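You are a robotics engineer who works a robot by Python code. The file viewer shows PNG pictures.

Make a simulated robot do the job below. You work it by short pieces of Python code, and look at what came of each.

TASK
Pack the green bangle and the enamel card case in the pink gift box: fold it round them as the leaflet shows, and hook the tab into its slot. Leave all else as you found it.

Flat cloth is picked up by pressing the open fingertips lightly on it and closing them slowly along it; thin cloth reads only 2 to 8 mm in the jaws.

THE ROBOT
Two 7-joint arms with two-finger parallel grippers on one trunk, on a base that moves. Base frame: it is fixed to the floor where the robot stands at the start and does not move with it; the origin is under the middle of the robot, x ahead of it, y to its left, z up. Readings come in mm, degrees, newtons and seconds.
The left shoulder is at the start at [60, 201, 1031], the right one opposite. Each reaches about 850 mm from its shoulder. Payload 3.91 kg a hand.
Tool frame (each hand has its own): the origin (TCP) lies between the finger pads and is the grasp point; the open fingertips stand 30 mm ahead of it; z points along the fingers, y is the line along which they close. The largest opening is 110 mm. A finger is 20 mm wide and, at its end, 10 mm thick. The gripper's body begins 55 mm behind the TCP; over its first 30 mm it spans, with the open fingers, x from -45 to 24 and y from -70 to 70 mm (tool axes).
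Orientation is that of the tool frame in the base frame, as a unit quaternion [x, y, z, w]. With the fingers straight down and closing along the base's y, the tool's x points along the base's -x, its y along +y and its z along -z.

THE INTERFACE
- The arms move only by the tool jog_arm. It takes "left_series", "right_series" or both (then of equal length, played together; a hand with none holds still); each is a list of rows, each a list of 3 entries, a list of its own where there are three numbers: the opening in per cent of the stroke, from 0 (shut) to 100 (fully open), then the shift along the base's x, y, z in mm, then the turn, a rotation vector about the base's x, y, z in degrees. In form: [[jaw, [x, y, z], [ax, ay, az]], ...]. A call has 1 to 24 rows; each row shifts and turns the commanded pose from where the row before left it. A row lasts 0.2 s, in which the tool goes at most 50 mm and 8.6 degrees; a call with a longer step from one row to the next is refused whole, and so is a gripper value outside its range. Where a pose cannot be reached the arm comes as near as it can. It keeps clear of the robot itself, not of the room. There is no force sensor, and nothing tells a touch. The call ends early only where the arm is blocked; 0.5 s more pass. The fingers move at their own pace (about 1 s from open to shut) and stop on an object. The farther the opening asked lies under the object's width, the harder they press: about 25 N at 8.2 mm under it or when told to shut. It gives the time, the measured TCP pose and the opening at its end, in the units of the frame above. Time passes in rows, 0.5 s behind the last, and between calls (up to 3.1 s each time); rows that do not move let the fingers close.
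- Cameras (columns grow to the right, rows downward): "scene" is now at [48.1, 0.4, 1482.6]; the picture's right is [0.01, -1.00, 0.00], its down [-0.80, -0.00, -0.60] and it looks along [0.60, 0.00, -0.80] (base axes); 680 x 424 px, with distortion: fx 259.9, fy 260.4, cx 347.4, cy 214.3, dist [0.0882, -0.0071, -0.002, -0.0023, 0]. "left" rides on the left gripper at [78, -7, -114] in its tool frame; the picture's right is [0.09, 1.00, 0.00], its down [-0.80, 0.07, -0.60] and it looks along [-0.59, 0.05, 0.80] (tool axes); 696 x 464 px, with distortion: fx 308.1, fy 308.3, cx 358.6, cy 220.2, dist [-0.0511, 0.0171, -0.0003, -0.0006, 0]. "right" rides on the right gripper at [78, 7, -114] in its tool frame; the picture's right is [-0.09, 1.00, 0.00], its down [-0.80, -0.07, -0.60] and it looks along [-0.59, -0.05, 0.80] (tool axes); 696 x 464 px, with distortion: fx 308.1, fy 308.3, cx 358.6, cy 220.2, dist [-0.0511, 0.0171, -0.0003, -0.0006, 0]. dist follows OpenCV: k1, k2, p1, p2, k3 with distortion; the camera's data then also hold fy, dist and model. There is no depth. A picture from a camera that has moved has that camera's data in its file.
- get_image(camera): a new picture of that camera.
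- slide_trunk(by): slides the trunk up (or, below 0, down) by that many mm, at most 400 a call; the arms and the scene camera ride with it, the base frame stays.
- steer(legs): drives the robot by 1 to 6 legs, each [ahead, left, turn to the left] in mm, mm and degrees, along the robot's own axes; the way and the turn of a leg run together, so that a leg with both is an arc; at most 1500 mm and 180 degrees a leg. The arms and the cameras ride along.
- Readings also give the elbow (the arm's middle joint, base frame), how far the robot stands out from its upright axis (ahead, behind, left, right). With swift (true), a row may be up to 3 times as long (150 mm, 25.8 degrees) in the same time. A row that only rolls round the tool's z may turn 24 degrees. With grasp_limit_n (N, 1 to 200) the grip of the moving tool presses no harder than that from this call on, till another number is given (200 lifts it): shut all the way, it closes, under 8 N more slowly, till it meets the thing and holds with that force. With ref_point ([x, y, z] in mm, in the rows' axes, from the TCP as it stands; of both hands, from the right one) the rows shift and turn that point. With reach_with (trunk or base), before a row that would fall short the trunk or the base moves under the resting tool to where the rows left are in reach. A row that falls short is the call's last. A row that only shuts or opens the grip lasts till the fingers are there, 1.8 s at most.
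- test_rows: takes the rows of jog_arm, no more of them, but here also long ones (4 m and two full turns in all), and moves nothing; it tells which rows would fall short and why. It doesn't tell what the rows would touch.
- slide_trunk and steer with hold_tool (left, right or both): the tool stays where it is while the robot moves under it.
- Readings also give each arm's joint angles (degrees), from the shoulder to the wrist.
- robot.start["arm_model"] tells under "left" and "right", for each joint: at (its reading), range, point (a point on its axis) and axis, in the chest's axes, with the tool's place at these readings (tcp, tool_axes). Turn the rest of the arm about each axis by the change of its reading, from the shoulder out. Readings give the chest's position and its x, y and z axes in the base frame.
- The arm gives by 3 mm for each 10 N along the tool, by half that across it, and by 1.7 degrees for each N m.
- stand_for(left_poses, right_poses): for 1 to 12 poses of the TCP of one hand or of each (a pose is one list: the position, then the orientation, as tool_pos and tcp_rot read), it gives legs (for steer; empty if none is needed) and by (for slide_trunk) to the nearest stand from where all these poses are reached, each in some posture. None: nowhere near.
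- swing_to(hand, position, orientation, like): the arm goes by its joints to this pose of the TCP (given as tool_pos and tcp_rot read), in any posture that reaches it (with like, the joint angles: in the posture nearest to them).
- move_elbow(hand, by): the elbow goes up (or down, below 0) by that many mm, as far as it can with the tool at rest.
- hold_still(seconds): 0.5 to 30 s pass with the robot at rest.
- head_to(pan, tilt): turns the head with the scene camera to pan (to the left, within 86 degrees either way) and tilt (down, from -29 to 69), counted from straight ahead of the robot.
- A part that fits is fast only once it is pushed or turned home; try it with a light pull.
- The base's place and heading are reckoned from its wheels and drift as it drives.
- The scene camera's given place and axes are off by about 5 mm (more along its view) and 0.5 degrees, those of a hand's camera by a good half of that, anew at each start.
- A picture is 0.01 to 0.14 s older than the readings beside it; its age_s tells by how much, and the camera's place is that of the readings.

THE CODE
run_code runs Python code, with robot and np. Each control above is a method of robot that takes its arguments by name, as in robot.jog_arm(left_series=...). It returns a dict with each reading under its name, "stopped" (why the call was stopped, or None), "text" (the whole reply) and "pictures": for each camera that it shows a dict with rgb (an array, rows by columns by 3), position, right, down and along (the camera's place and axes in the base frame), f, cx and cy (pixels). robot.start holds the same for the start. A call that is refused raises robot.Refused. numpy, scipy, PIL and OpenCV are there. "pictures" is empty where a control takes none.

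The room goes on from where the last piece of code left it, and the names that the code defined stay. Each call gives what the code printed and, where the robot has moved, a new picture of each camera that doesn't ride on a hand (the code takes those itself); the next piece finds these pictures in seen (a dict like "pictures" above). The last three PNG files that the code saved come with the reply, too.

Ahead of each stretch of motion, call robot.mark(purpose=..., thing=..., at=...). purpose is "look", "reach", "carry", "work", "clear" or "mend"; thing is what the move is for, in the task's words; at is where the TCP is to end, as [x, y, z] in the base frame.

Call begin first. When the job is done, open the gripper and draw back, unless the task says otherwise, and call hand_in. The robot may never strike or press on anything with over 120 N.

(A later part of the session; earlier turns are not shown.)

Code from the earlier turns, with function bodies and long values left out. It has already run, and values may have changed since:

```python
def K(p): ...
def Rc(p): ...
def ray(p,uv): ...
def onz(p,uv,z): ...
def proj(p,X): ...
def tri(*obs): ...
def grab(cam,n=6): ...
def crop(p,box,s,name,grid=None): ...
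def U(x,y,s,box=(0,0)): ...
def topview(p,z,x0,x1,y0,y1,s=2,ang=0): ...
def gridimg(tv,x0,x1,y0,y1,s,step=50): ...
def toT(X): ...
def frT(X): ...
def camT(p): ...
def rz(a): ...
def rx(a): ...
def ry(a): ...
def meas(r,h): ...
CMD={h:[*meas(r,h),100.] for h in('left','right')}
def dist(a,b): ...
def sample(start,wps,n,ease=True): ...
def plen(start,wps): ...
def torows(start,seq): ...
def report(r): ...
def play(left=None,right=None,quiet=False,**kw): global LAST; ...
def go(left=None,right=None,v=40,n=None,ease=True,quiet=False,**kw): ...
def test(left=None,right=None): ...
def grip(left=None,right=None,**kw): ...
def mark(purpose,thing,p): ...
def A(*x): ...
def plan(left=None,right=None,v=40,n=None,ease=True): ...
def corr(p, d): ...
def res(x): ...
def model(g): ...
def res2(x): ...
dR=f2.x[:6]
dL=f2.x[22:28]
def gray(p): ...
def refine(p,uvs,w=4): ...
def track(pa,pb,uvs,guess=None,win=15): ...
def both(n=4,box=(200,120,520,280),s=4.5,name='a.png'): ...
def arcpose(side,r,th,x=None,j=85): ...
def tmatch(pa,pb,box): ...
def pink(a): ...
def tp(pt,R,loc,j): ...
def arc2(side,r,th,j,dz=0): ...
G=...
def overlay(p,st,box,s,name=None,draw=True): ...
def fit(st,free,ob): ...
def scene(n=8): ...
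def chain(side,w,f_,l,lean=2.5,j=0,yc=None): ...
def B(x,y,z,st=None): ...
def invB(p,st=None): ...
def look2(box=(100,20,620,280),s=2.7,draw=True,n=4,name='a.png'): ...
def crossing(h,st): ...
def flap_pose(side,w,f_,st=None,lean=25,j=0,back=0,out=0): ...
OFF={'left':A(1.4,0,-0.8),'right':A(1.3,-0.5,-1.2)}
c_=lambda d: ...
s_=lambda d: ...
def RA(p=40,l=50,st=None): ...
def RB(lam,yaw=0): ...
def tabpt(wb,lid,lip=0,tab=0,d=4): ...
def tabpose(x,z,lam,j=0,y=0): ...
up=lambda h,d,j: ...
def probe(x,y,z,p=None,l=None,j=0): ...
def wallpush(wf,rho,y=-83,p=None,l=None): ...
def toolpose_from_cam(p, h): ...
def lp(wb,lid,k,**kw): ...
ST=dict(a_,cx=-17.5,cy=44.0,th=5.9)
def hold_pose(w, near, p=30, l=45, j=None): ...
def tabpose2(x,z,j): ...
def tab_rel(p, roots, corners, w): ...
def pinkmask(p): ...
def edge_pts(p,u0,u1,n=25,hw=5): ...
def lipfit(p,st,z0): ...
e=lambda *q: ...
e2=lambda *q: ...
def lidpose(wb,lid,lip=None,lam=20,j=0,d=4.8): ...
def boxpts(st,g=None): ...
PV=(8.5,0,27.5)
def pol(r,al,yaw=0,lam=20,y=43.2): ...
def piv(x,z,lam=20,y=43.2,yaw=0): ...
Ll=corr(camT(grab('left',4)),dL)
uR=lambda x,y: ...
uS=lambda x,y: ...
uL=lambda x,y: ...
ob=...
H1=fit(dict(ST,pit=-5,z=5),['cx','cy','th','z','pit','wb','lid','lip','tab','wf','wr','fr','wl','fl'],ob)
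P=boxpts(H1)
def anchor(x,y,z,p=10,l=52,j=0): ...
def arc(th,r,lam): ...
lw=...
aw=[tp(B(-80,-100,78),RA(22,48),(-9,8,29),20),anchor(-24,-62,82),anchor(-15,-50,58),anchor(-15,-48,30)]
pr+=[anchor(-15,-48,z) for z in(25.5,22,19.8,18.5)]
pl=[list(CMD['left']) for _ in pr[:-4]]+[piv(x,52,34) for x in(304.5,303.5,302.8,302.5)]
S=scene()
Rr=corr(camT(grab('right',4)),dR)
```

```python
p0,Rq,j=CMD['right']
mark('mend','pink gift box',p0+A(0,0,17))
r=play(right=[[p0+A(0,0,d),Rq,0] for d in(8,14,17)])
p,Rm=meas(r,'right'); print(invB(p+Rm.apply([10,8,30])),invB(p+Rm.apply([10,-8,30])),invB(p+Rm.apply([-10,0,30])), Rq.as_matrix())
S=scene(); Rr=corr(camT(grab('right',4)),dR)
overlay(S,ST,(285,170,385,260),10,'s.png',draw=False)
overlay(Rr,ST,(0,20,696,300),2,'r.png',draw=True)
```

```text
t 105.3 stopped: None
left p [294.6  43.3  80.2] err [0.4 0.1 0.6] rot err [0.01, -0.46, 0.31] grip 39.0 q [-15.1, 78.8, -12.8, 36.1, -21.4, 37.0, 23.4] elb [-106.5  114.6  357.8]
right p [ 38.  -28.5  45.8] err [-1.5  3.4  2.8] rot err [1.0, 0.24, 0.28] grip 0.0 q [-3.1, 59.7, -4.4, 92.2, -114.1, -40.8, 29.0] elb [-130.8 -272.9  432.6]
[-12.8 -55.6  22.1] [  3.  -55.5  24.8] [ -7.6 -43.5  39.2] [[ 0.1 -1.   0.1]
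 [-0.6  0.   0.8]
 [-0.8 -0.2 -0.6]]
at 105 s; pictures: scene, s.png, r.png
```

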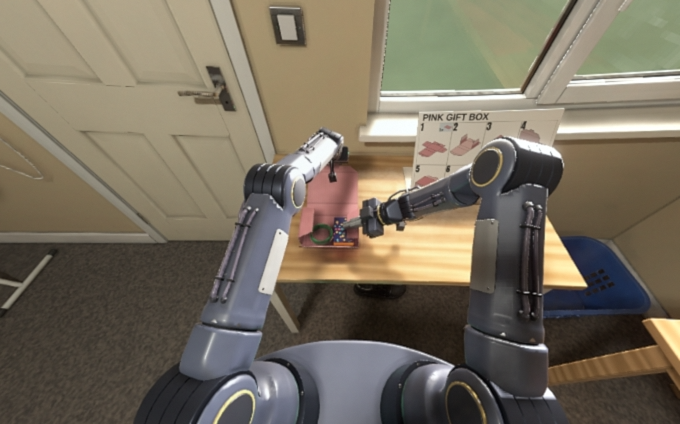

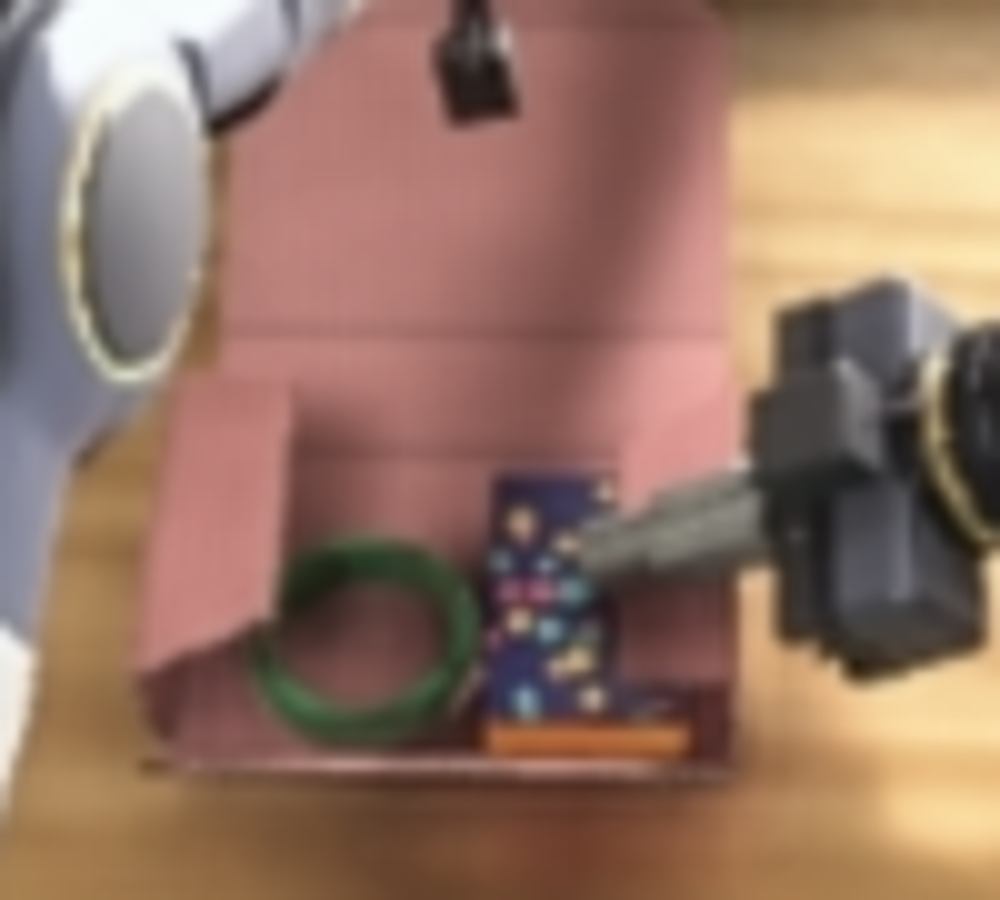

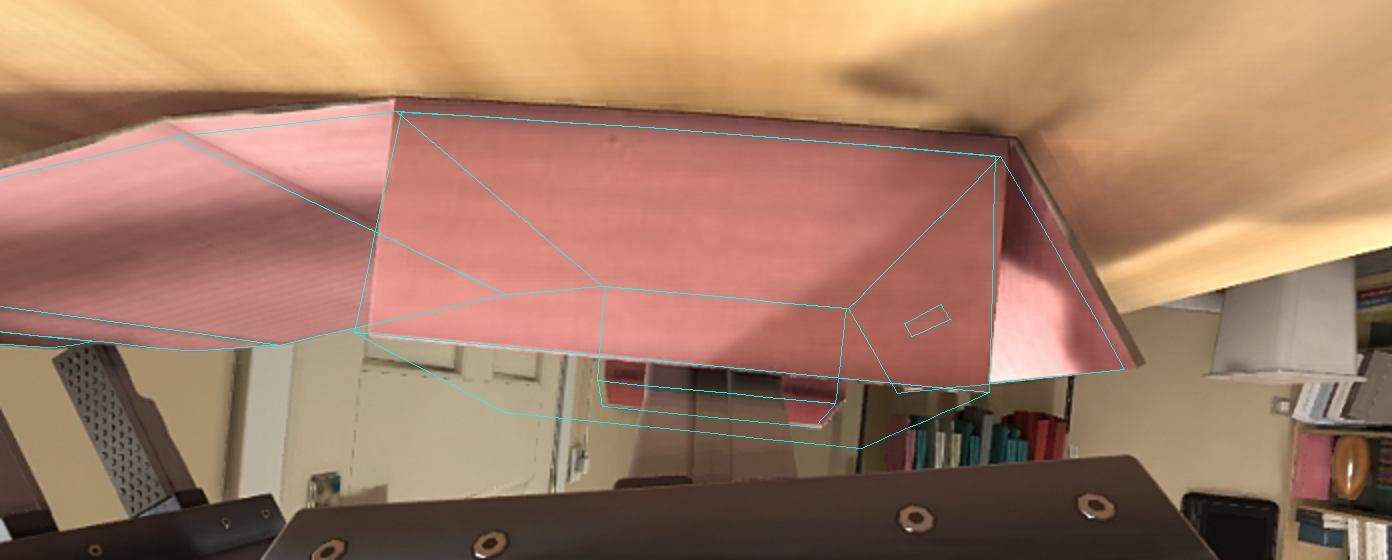

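```python
Ll=corr(camT(grab('left',4)),dL)
u2=lambda x,y:U(x,y,2,(0,20)); uS=lambda x,y:U(x,y,10,(285,170))
ob=[(Rr,'rbF',u2(396,99)),(Rr,'rwF',u2(369,333)),(Rr,'rbN',u2(1008,138)),(Rr,'rwN',u2(990,385)),(Rr,'bwR',u2(169,120)),(Rr,'fwR',u2(1138,364)),(Rr,'lfN',u2(821,425)),
 (S,'rwN',uS(735,680)),(S,'lwN',uS(134,672)),(S,'fwR',uS(733,780)),(S,'fwL',uS(142,768)),(S,'bwR',uS(727,333)),(S,'lfN',uS(275,620))]
H2=fit(ST,['cx','cy','th','z','wb','wf','wr','wl','fl'],ob)
H3=fit(ST,['cx','cy','th','wb','wf','wr','wl','fl'],ob)
print(Rr['position'],CMD['right'][0])
overlay(Ll,ST,(100,0,620,300),2.2,'l.png',draw=True)
```

```text
{'cx': 46.0, 'cy': 41.3, 'th': 0.4, 'z': -4.8, 'wb': 8.3, 'wf': 56.7, 'wr': 89.1, 'wl': 84.5, 'fl': 80.2} res [0.7, -0.5, -0.1, -1.4, 0.1, 0.5, -0.7, 1.6, -0.4, 0.0, -0.1, -0.4, 0.8, 0.1, 0.7, 0.3, -0.3, 0.6, 0.7, -0.7, -0.4, -0.1, 0.4, 0.6, -0.1, -0.1]
{'cx': 45.7, 'cy': 40.7, 'th': 0.8, 'wb': 6.5, 'wf': 56.2, 'wr': 89.4, 'wl': 82.8, 'fl': 83.7} res [-0.8, 2.9, -1.3, 2.3, 0.1, 3.1, -1.1, 5.5, -1.3, 0.0, 1.7, 2.9, 1.6, 0.2, 1.0, -0.0, -0.5, 0.6, 1.1, -0.9, -0.1, 0.0, 0.3, 0.5, -0.1, 0.1]
[  30.  -164.7   50.2] [ 39.6 -31.8  43. ]
at 105 s; pictures: l.png
```

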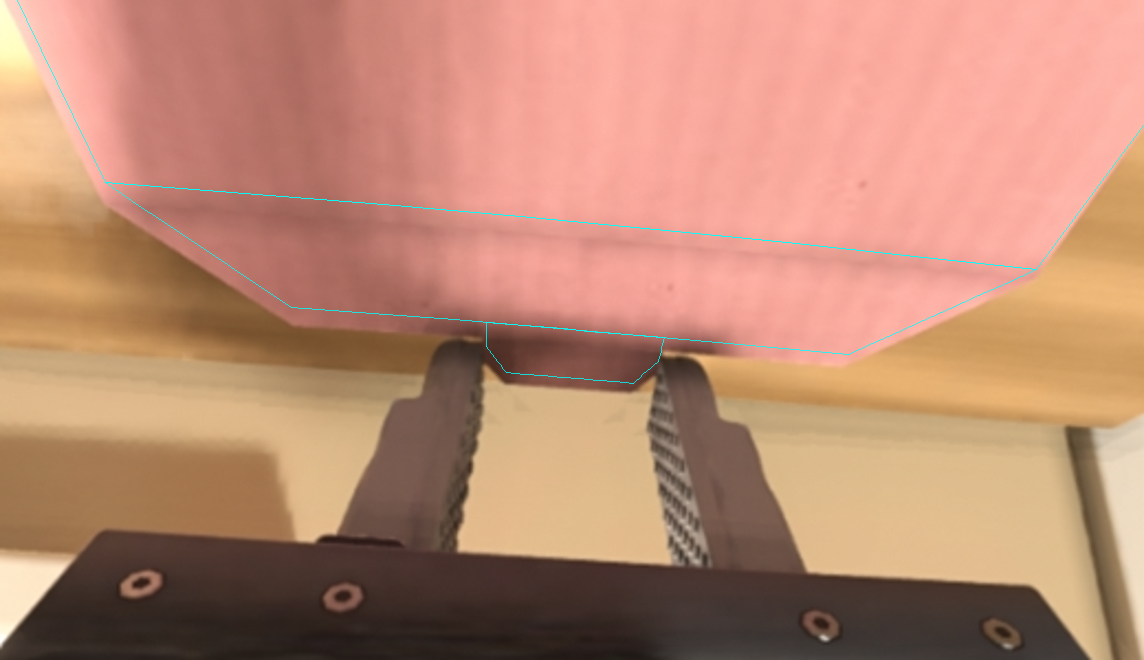

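```python
ST.update(H2); ST.update(z=-3.3,cx=46.5,cy=41.3,th=0.45,fr=125)
def arc(th,r,lam):
    x=107.8+r*c_(th); return piv(x,-3.3+r*s_(th),lam,y=41.4+(x-47)*0.007,yaw=0.3)
print(np.hypot(302.5-107.8,55.3))
lw=[arc(23,201.8,38),arc(30,200.9,42),arc(45,198.7,52),arc(62,196,64)]
mark('work','pink gift box',lw[-1][0])
r=go(left=lw,v=18)
ST.update(wb=37,lid=33,lip=6,tab=-30)
S=scene(); Rr=corr(camT(grab('right',4)),dR); Ll=corr(camT(grab('left',4)),dL)
overlay(S,ST,(270,110,450,270),6,'s.png',draw=True)
overlay(Rr,ST,(0,20,696,400),2,'r.png',draw=True)
overlay(Ll,ST,(100,0,620,300),2.2,'l.png',draw=True)
```

```text
202.40103754674774
t 108.3 stopped: None
left p [177.3  42.3 191.5] err [-1.5 -0.1  2. ] rot err [-0.23, -0.15, -0.19] grip 39.0 q [-56.4, 70.5, -62.6, 95.1, -13.6, -18.3, 53.5] elb [-249.6  -36.8  463.4]
right p [ 39.  -29.4  47. ] err [-0.6  2.4  4. ] rot err [0.64, 0.17, 0.25] grip 0.0 q [-3.2, 59.6, -4.5, 92.3, -114.1, -40.6, 29.2] elb [-130.8 -272.9  432.6]
at 108 s; pictures: scene, s.png, r.png, l.png
```

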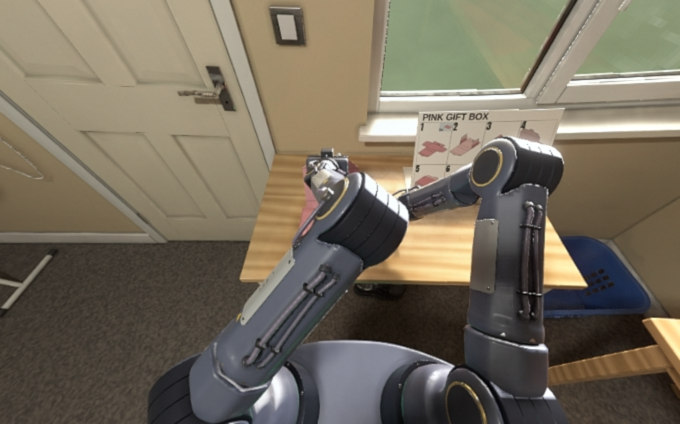

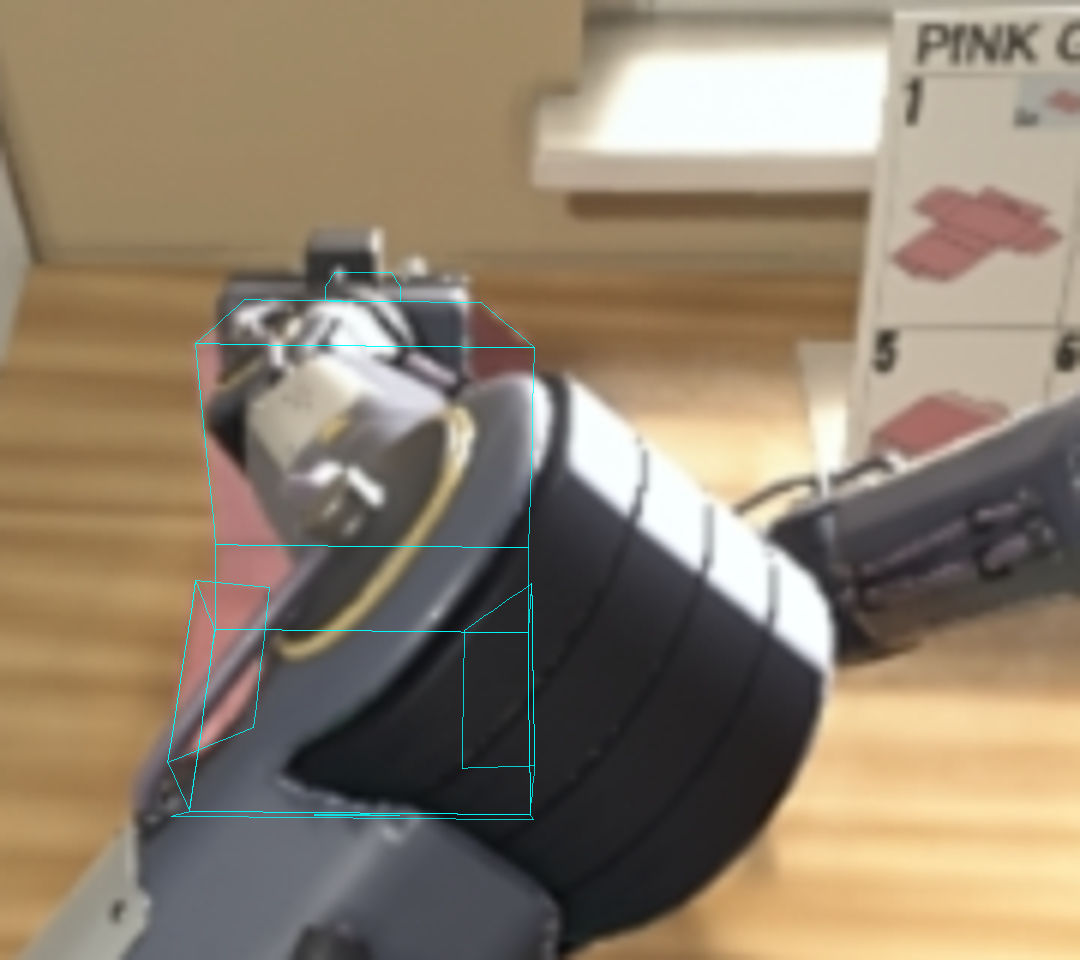

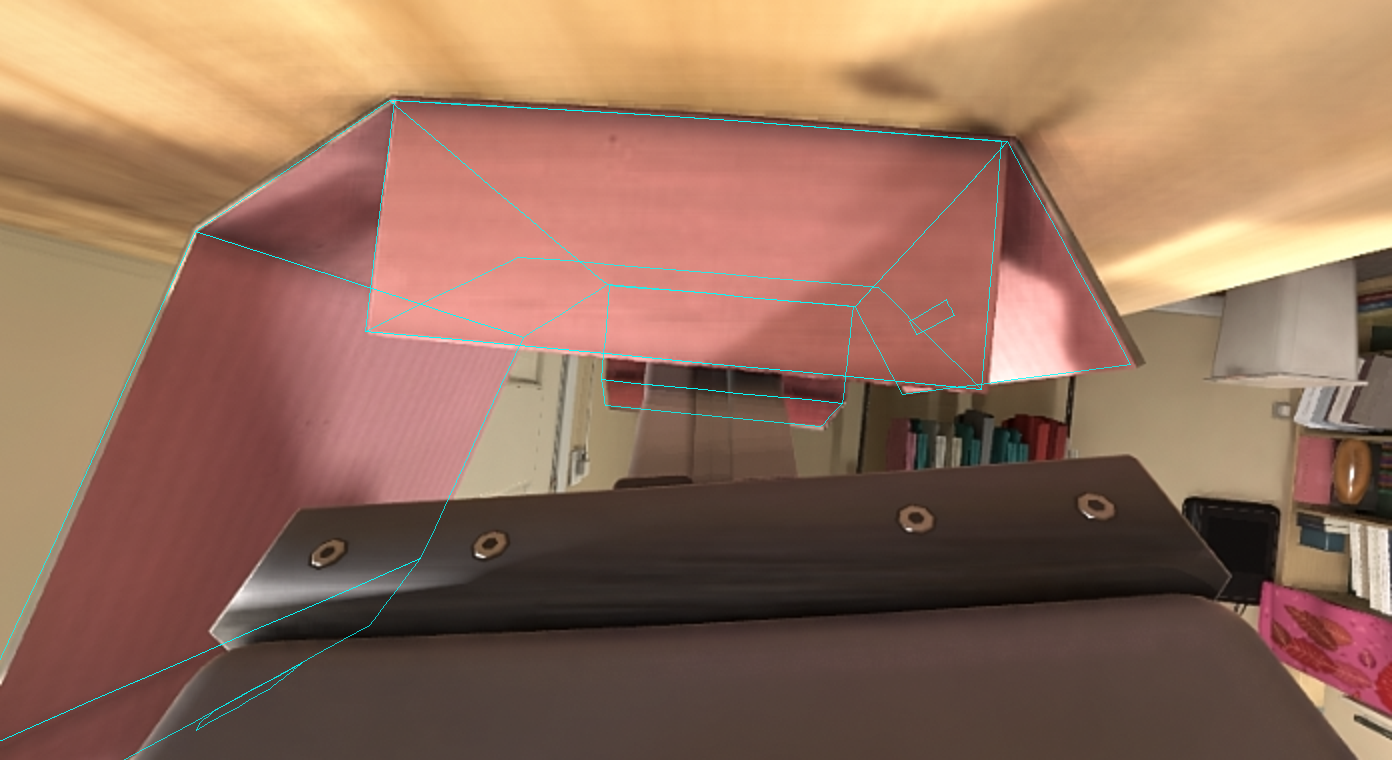

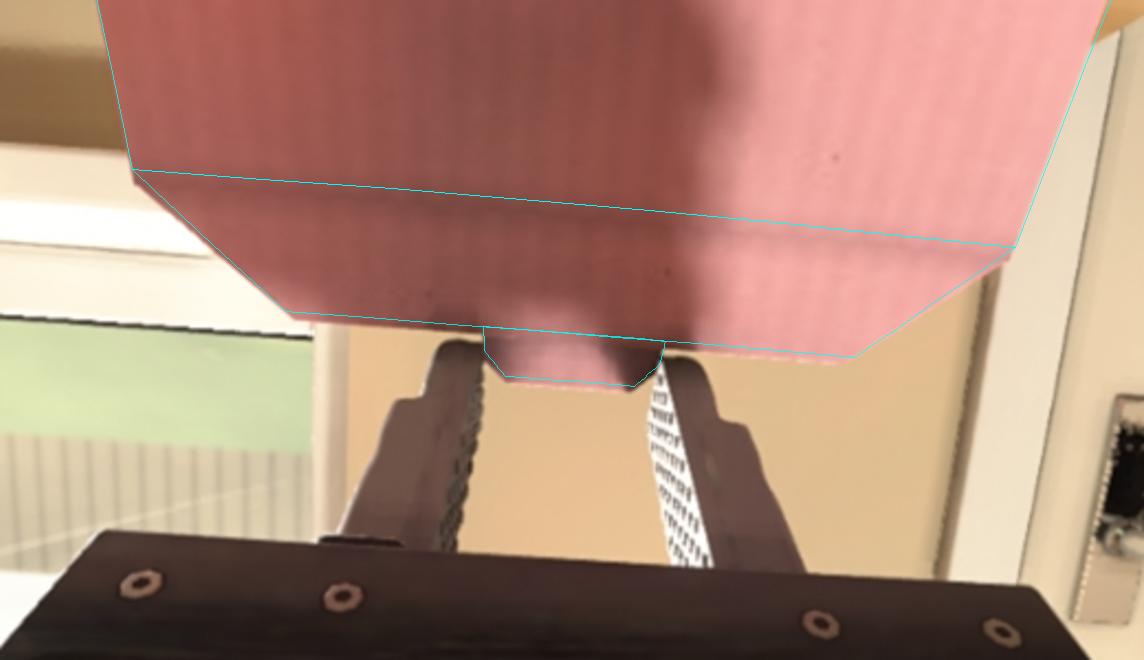

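```python
lw=[arc(80,195,78),arc(100,194.3,93),arc(116,194,104)]
t=test(left=plan(left=lw,v=20)['left'])
if 'every row' in t['text']:
    mark('work','pink gift box',lw[-1][0])
    r=go(left=lw,v=20)
    ST.update(wb=87,lid=38,lip=6,tab=-45)
    S=scene(); Rr=corr(camT(grab('right',4)),dR); Ll=corr(camT(grab('left',4)),dL)
    overlay(Rr,ST,(0,20,696,400),2,'r.png',draw=True)
    overlay(Ll,ST,(100,0,620,300),2.2,'l.png',draw=True)
```

```text
every row is in reach
t 112.1 stopped: None
left p [ -5.9  39.3 174.1] err [ 0.1 -1.7  1.4] rot err [-0.13, -0.23, -0.23] grip 39.0 q [-70.4, 92.2, -46.1, 126.3, 52.9, -82.0, 33.5] elb [-313.6 -131.2  365.2]
right p [ 39.1 -29.6  47. ] err [-0.5  2.2  4. ] rot err [0.64, 0.17, 0.25] grip 0.0 q [-3.2, 59.7, -4.5, 92.1, -114.1, -40.6, 29.3] elb [-130.8 -272.9  432.6]
at 112 s; pictures: scene, r.png, l.png
```

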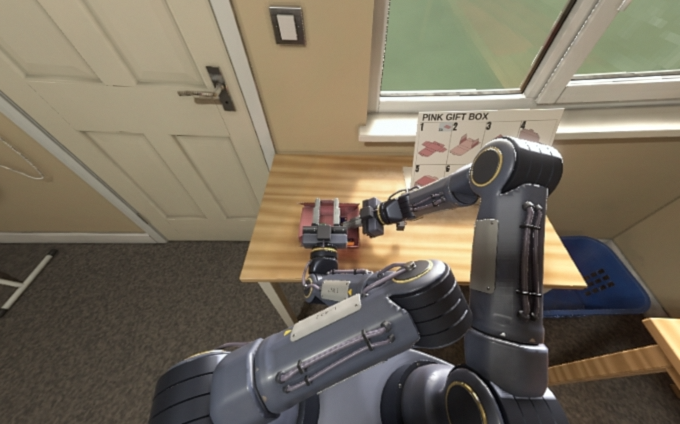

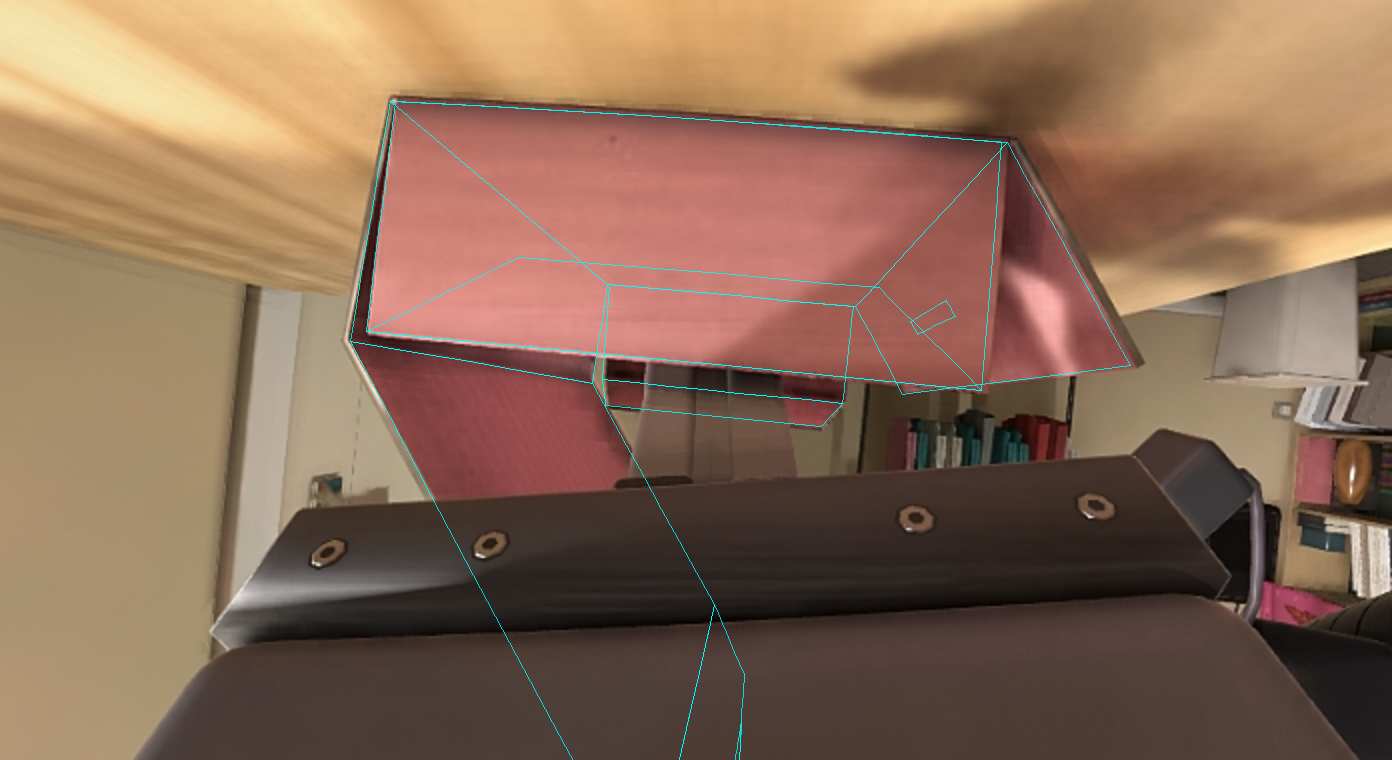

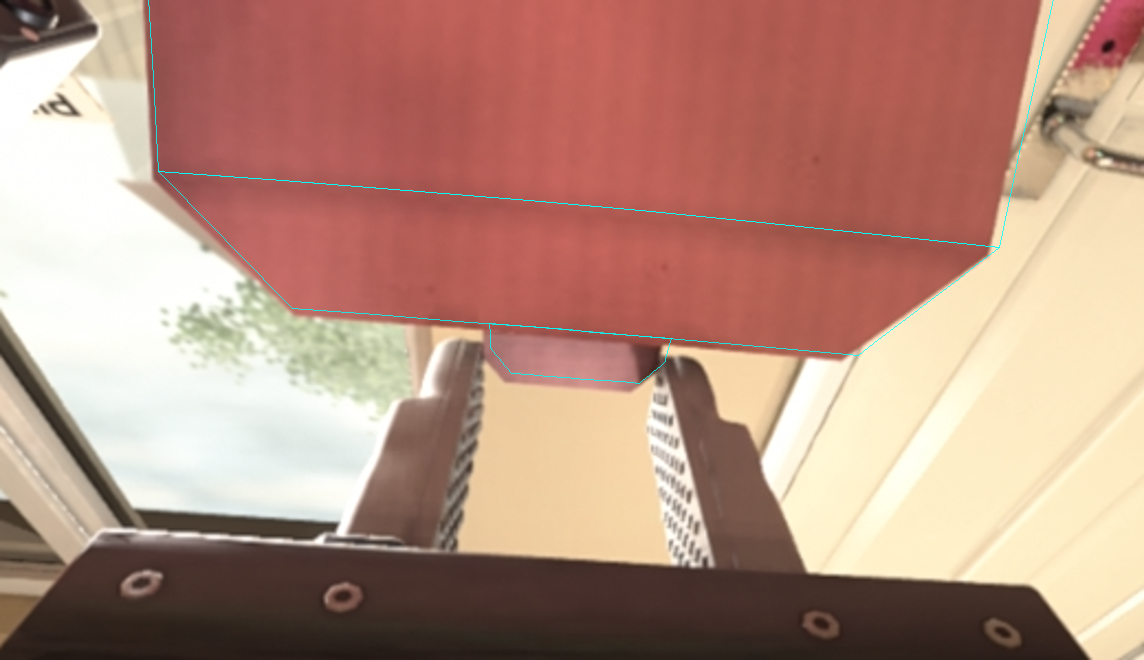

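```python
lw=[arc(100,197,93),arc(80,200,76),arc(62,201,56)]
t=test(left=plan(left=lw,v=28)['left'])
if 'every row' in t['text']:
    mark('work','pink gift box',lw[-1][0])
    r=go(left=lw,v=28)
    mark('clear','tab',lw[-1][0])
    r=grip(left=50)
    ST.update(wb=54,lid=6,lip=0,tab=-10)
    S=scene(); Rr=corr(camT(grab('right',4)),dR); Ll=corr(camT(grab('left',4)),dL)
    overlay(Rr,ST,(0,20,696,400),2,'r.png',draw=True)
    overlay(Ll,ST,(100,0,620,300),2.2,'l.png',draw=True)
```

```text
every row is in reach
t 114.9 stopped: None
left p [182.7  41.1 198.9] err [-1.4 -1.3  2.3] rot err [0.32, -0.15, 0.15] grip 39.0 q [-48.8, 58.9, -48.6, 90.1, 4.5, -4.5, 20.7] elb [-237.8   28.7  504.2]
right p [ 39.1 -29.7  47. ] err [-0.4  2.1  4. ] rot err [0.68, 0.21, 0.17] grip 0.0 q [-3.2, 59.6, -4.5, 92.3, -114.1, -40.6, 29.2] elb [-133.7 -273.1  432.9]
t 115.4 stopped: None
left p [182.5  42.1 197.8] err [-1.6 -0.3  1.2] rot err [0.26, -0.11, 0.27] grip 55.2 q [-48.7, 58.9, -48.6, 90.2, 4.5, -4.6, 20.6] elb [-236.8   28.7  506.9]
right p [ 39.1 -29.7  47. ] err [-0.4  2.1  4. ] rot err [0.68, 0.21, 0.17] grip 0.0 q [-3.2, 59.6, -4.5, 92.3, -114.1, -40.6, 29.2] elb [-133.7 -273.1  432.9]
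at 115 s; pictures: scene, r.png, l.png
```

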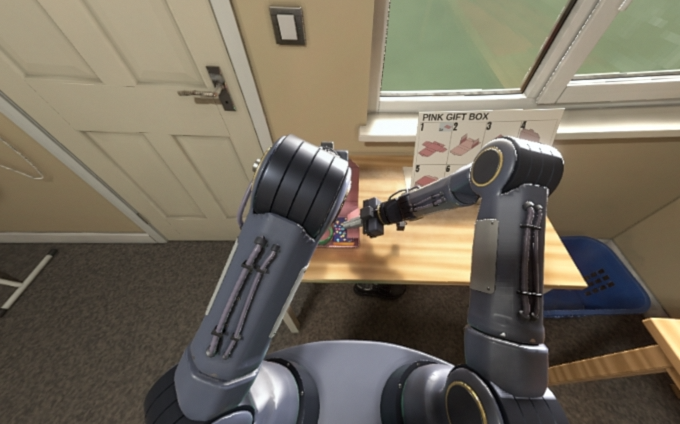

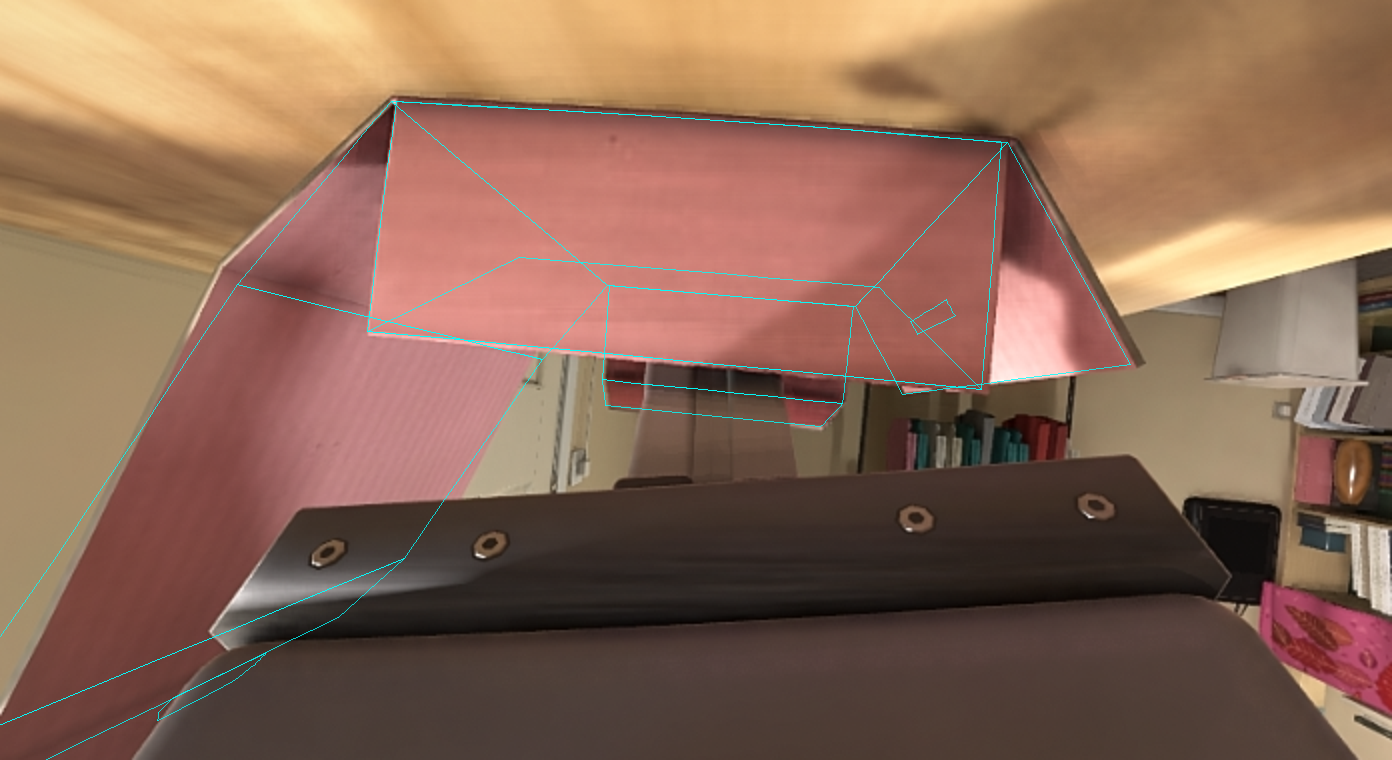

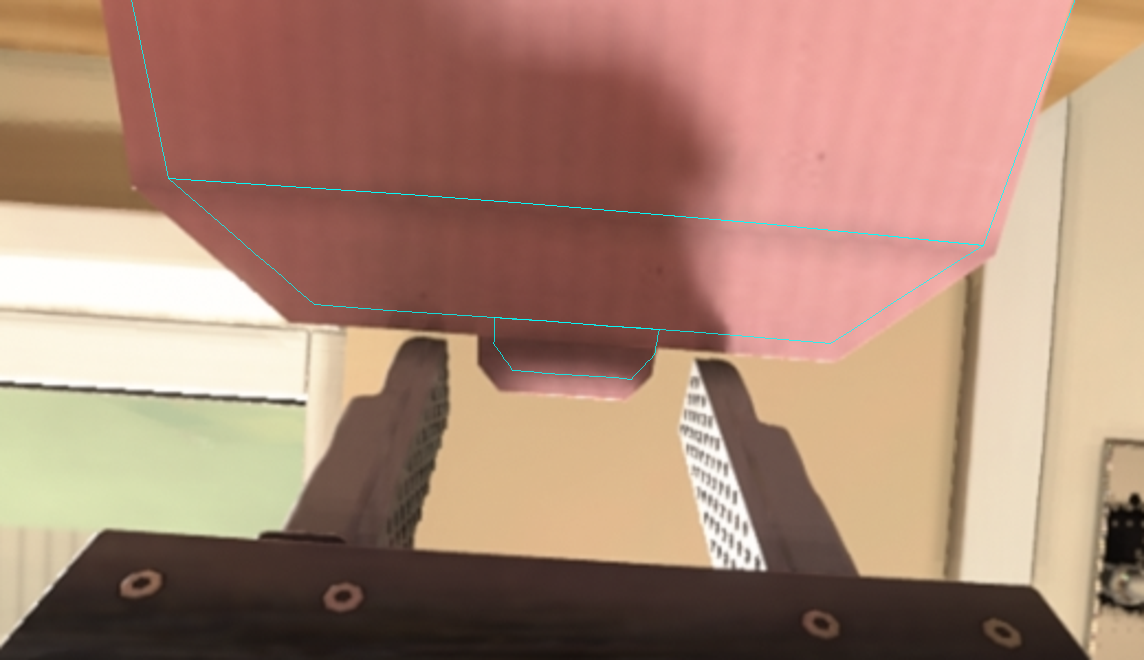

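```python
ob=[(Rr,'bwR',u2(220,269)),(Ll,'lidR',uL(133,187)),(Ll,'lidL',uL(995,256)),(Ll,'lipR',uL(287,321)),(Ll,'lipL',uL(835,362)),(Ll,'ttR',uL(499,390)),(Ll,'ttL',uL(627,400)),(Ll,'tbR',uL(477,335)),(Ll,'tbL',uL(658,349))]
H4=fit(ST,['cx','cy','wb','lid','lip','tab'],ob)
P=boxpts(H4); print([P[k] for k in('lidR','lipR','lipL','ttR')], CMD['left'][0]+CMD['left'][1].apply([10,0,30]))
def lidpush(wb,lid,depth,lam,j=50,lip=None,gap=0):
    # depth: how far the fingertips reach past the lip's edge; contact on the card's outer face
    lip=min(max(lid,0),33)*0.12 if lip is None else lip
    ab=wb+lid+lip; ex,ez=tabpt(wb,lid,lip,0,0); nx,nz=s_(ab),-c_(ab)
    if ab<=90+lam:   # the lip's edge lies on the fingers' near faces
        x,z=ex+(1.4+gap)*nx+depth*s_(lam),ez+(1.4+gap)*nz-depth*c_(lam)
    else:
        if depth<=G['lip']: x,z=ex-depth*c_(ab),ez-depth*s_(ab)
        else:
            x,z=tabpt(wb,lid,lip,0,-G['lip']); ab=wb+lid; x-=(depth-G['lip'])*c_(ab); z-=(depth-G['lip'])*s_(ab); nx,nz=s_(ab),-c_(ab)
        x+=(1.4+gap)*nx; z+=(1.4+gap)*nz
    return tp(B(x,0,z)+OFF['left'],RB(lam),(9.3,0,29.3),j)
for a in((48,19,22,18),(60,27,24,16),(75,34,26,14),(88,42,30,14),(91,52,34,18),(91,70,40,28),(91,89,44,35)): print(a,lidpush(*a)[0])
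```

```text
{'cx': 48.1, 'cy': 39.0, 'wb': 52.0, 'lid': 14.0, 'lip': 0.2, 'tab': -14.4} res [-2.2, 3.6, 0.2, -1.2, 0.6, -0.9, -0.4, -0.2, 1.9, -0.5, 0.1, 0.3, -0.3, -0.2, 0.7, -0.6, -1.1, -1.1]
[array([189.8, -50.5, 147.6]), array([200.1, -21.8, 171.4]), array([199.1, 102.2, 171.4]), array([208.7,  25.3, 182.7])] [203.4  42.5 171.5]
(48, 19, 22, 18) [206.4  42.5 179.2]
(60, 27, 24, 16) [148.2  42.1 194.8]
(75, 34, 26, 14) [ 84.4  41.6 190.8]
(88, 42, 30, 14) [ 36.7  41.2 167.6]
(91, 52, 34, 18) [ 16.4  41.1 146. ]
(91, 70, 40, 28) [ -0.5  40.9 111.9]
(91, 89, 44, 35) [-6.5 40.9 75.6]
at 115 s; pictures: none, as the robot has not moved
```

```python
E=A(199.6,41.3,171.4)
def over(lam,depth,gap): return tp(E+gap*A(c_(lam),0,s_(lam))+depth*A(s_(lam),0,-c_(lam))+OFF['left']*0.5,RB(lam),(10,0,30),50)
lw=[over(49,9,5),over(36,18,6),over(24,24,3),lidpush(57,24,25,21),lidpush(66,30,27,20),lidpush(78,36,29,20),lidpush(88,42,32,20),lidpush(90.5,50,35,22)]
pl=plan(left=lw,v=24)['left']
t=test(left=pl[:24]); print(len(pl))
if 'every row' in t['text']:
    mark('work','pink gift box',lw[-1][0])
    r=play(left=pl)
    ST.update(wb=90.5,lid=50,lip=0,tab=-14)
    S=scene(); Rr=corr(camT(grab('right',4)),dR); Ll=corr(camT(grab('left',4)),dL)
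    overlay(Rr,ST,(0,20,696,400),2,'r.png',draw=True)
    overlay(Ll,ST,(0,0,696,400),1.8,'l.png',draw=True)
```

```text
every row is in reach
19
t 119.6 stopped: None
left p [ 17.7  39.  150.8] err [-0.9 -2.   1.7] rot err [0.08, 0.11, 0.15] grip 55.2 q [-51.5, 43.6, -39.1, 104.9, -1.2, 25.0, 21.4] elb [-280.6   82.3  559.4]
right p [ 38.4 -30.3  46.8] err [-1.2  1.6  3.8] rot err [0.54, 0.07, 0.01] grip 0.0 q [-3.2, 59.5, -4.5, 92.3, -114.1, -40.6, 29.2] elb [-133.7 -273.1  432.9]
at 120 s; pictures: scene, r.png, l.png
```

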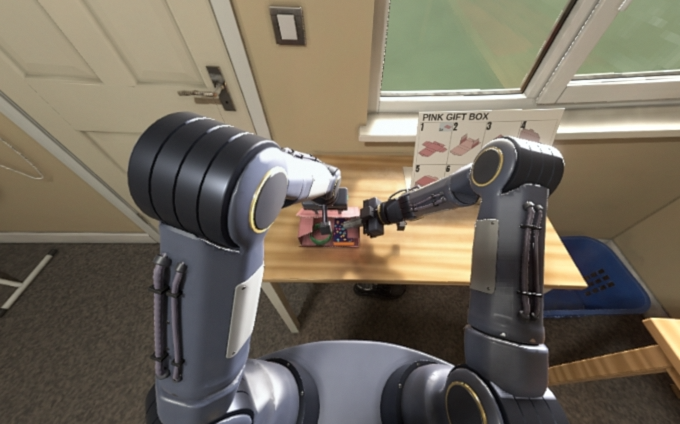

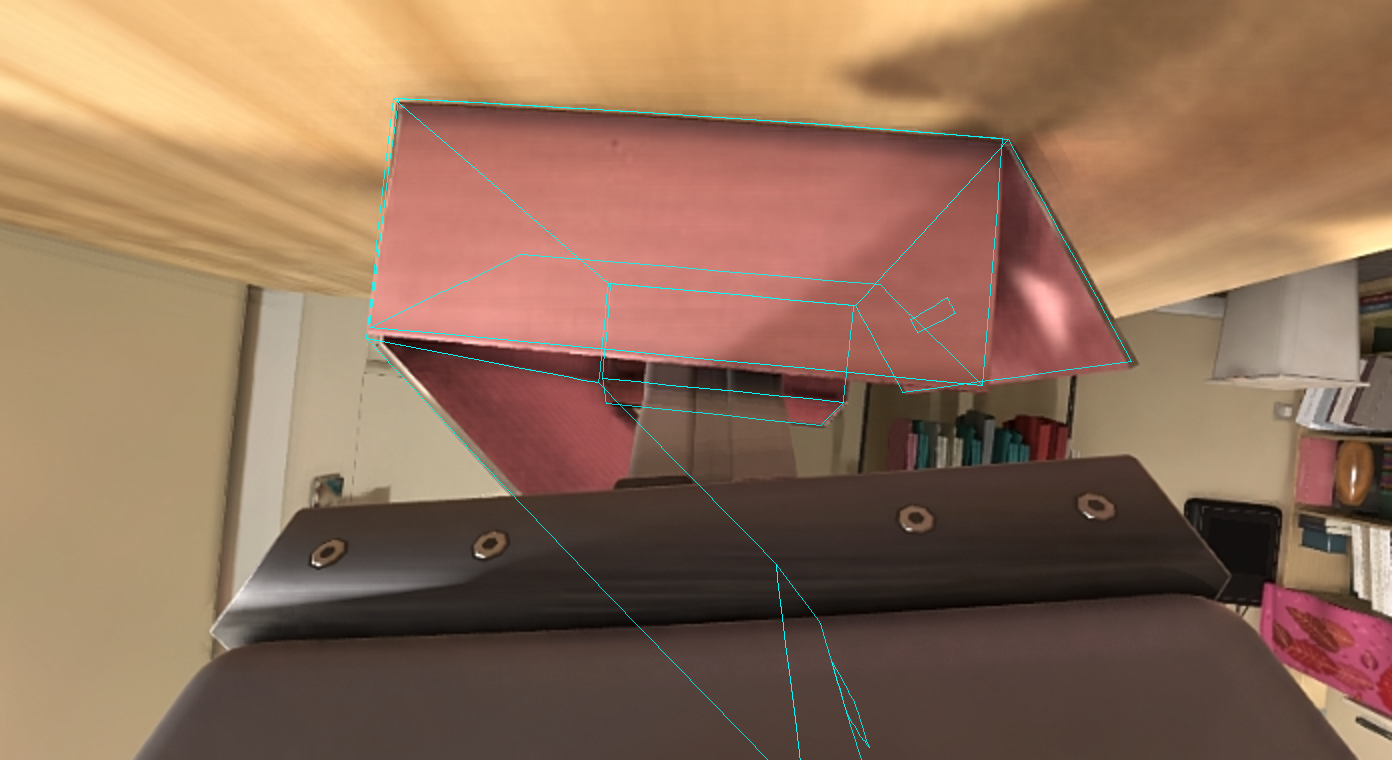

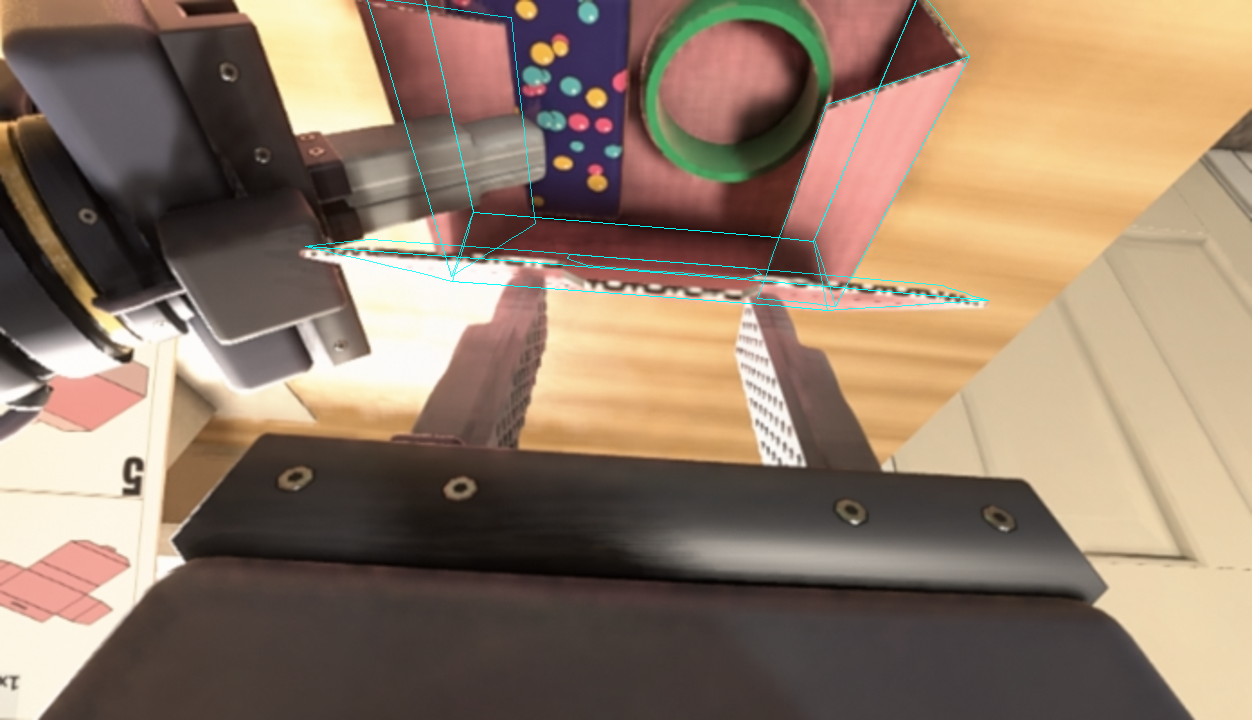

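```python
def hold(far,w,p=25,l=45,j=None): return tp(B(*far)+OFF['right'],RA(p,l),(9.3,-w/2,29.3),w/1.1 if j is None else j)
p0,Rq,_=CMD['right']; zt=Rq.apply([0,0,1])
out=lambda d:[p0-zt*d+A(0,0,0.22*d),Rq,0]
pr=[out(6),out(22),out(45),out(68)]
w=[hold((-2,-114,92),45,17,49),hold((3,-108,96),98)]
pr+=sample(pr[-1],w,10)
lw=[lidpush(91,62,38,26),lidpush(91,75,41,30),lidpush(91,85,43,33),lidpush(90.5,90,44,35)]
pl=[list(CMD['left'])]*3+sample(CMD['left'],lw,11)
print([np.round(invB(q[0]+q[1].apply([10,q[2]*.55,30])),0).tolist() for q in pr])
t=test(left=pl,right=pr)
if 'every row' in t['text']:
    mark('work','lid of the pink gift box',lw[-1][0])
    r=play(left=pl,right=pr)
    ST.update(wb=90.5,lid=90,lip=0,tab=-14,wr=85,fr=95,wl=85,fl=95)
    S=scene(); Rr=corr(camT(grab('right',4)),dR); Ll=corr(camT(grab('left',4)),dL)
    overlay(Rr,ST,(100,0,620,280),2.6,'r.png',draw=True)
    overlay(Ll,ST,(0,0,696,300),2,'l.png',draw=True)
    overlay(S,ST,(280,180,400,280),8,'s.png',draw=True)
```

```text
[[-3.0, -60.0, 25.0], [-5.0, -73.0, 39.0], [-8.0, -91.0, 58.0], [-11.0, -109.0, 77.0], [-14.0, -110.0, 77.0], [-21.0, -112.0, 79.0], [-30.0, -113.0, 79.0], [-38.0, -114.0, 78.0], [-47.0, -115.0, 76.0], [-56.0, -114.0, 72.0], [-66.0, -113.0, 67.0], [-75.0, -111.0, 60.0], [-81.0, -109.0, 55.0], [-84.0, -109.0, 52.0]]
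every row is in reach
t 122.8 stopped: None
left p [-8.7 40.2 76.7] err [-2.5 -0.7  2. ] rot err [0.06, -0.19, 0.18] grip 55.2 q [-56.3, 56.8, -42.4, 119.4, 2.4, -9.1, 27.7] elb [-270.9   14.9  523.6]
right p [ -4.8 -81.6  94.9] err [-0.6  0.2 -0.6] rot err [0.32, 0.08, 0.05] grip 98.1 q [3.7, 43.0, 2.1, 113.0, -101.9, -26.6, 1.2] elb [-195.3 -327.7  493.1]
at 123 s; pictures: scene, r.png, l.png, s.png
```

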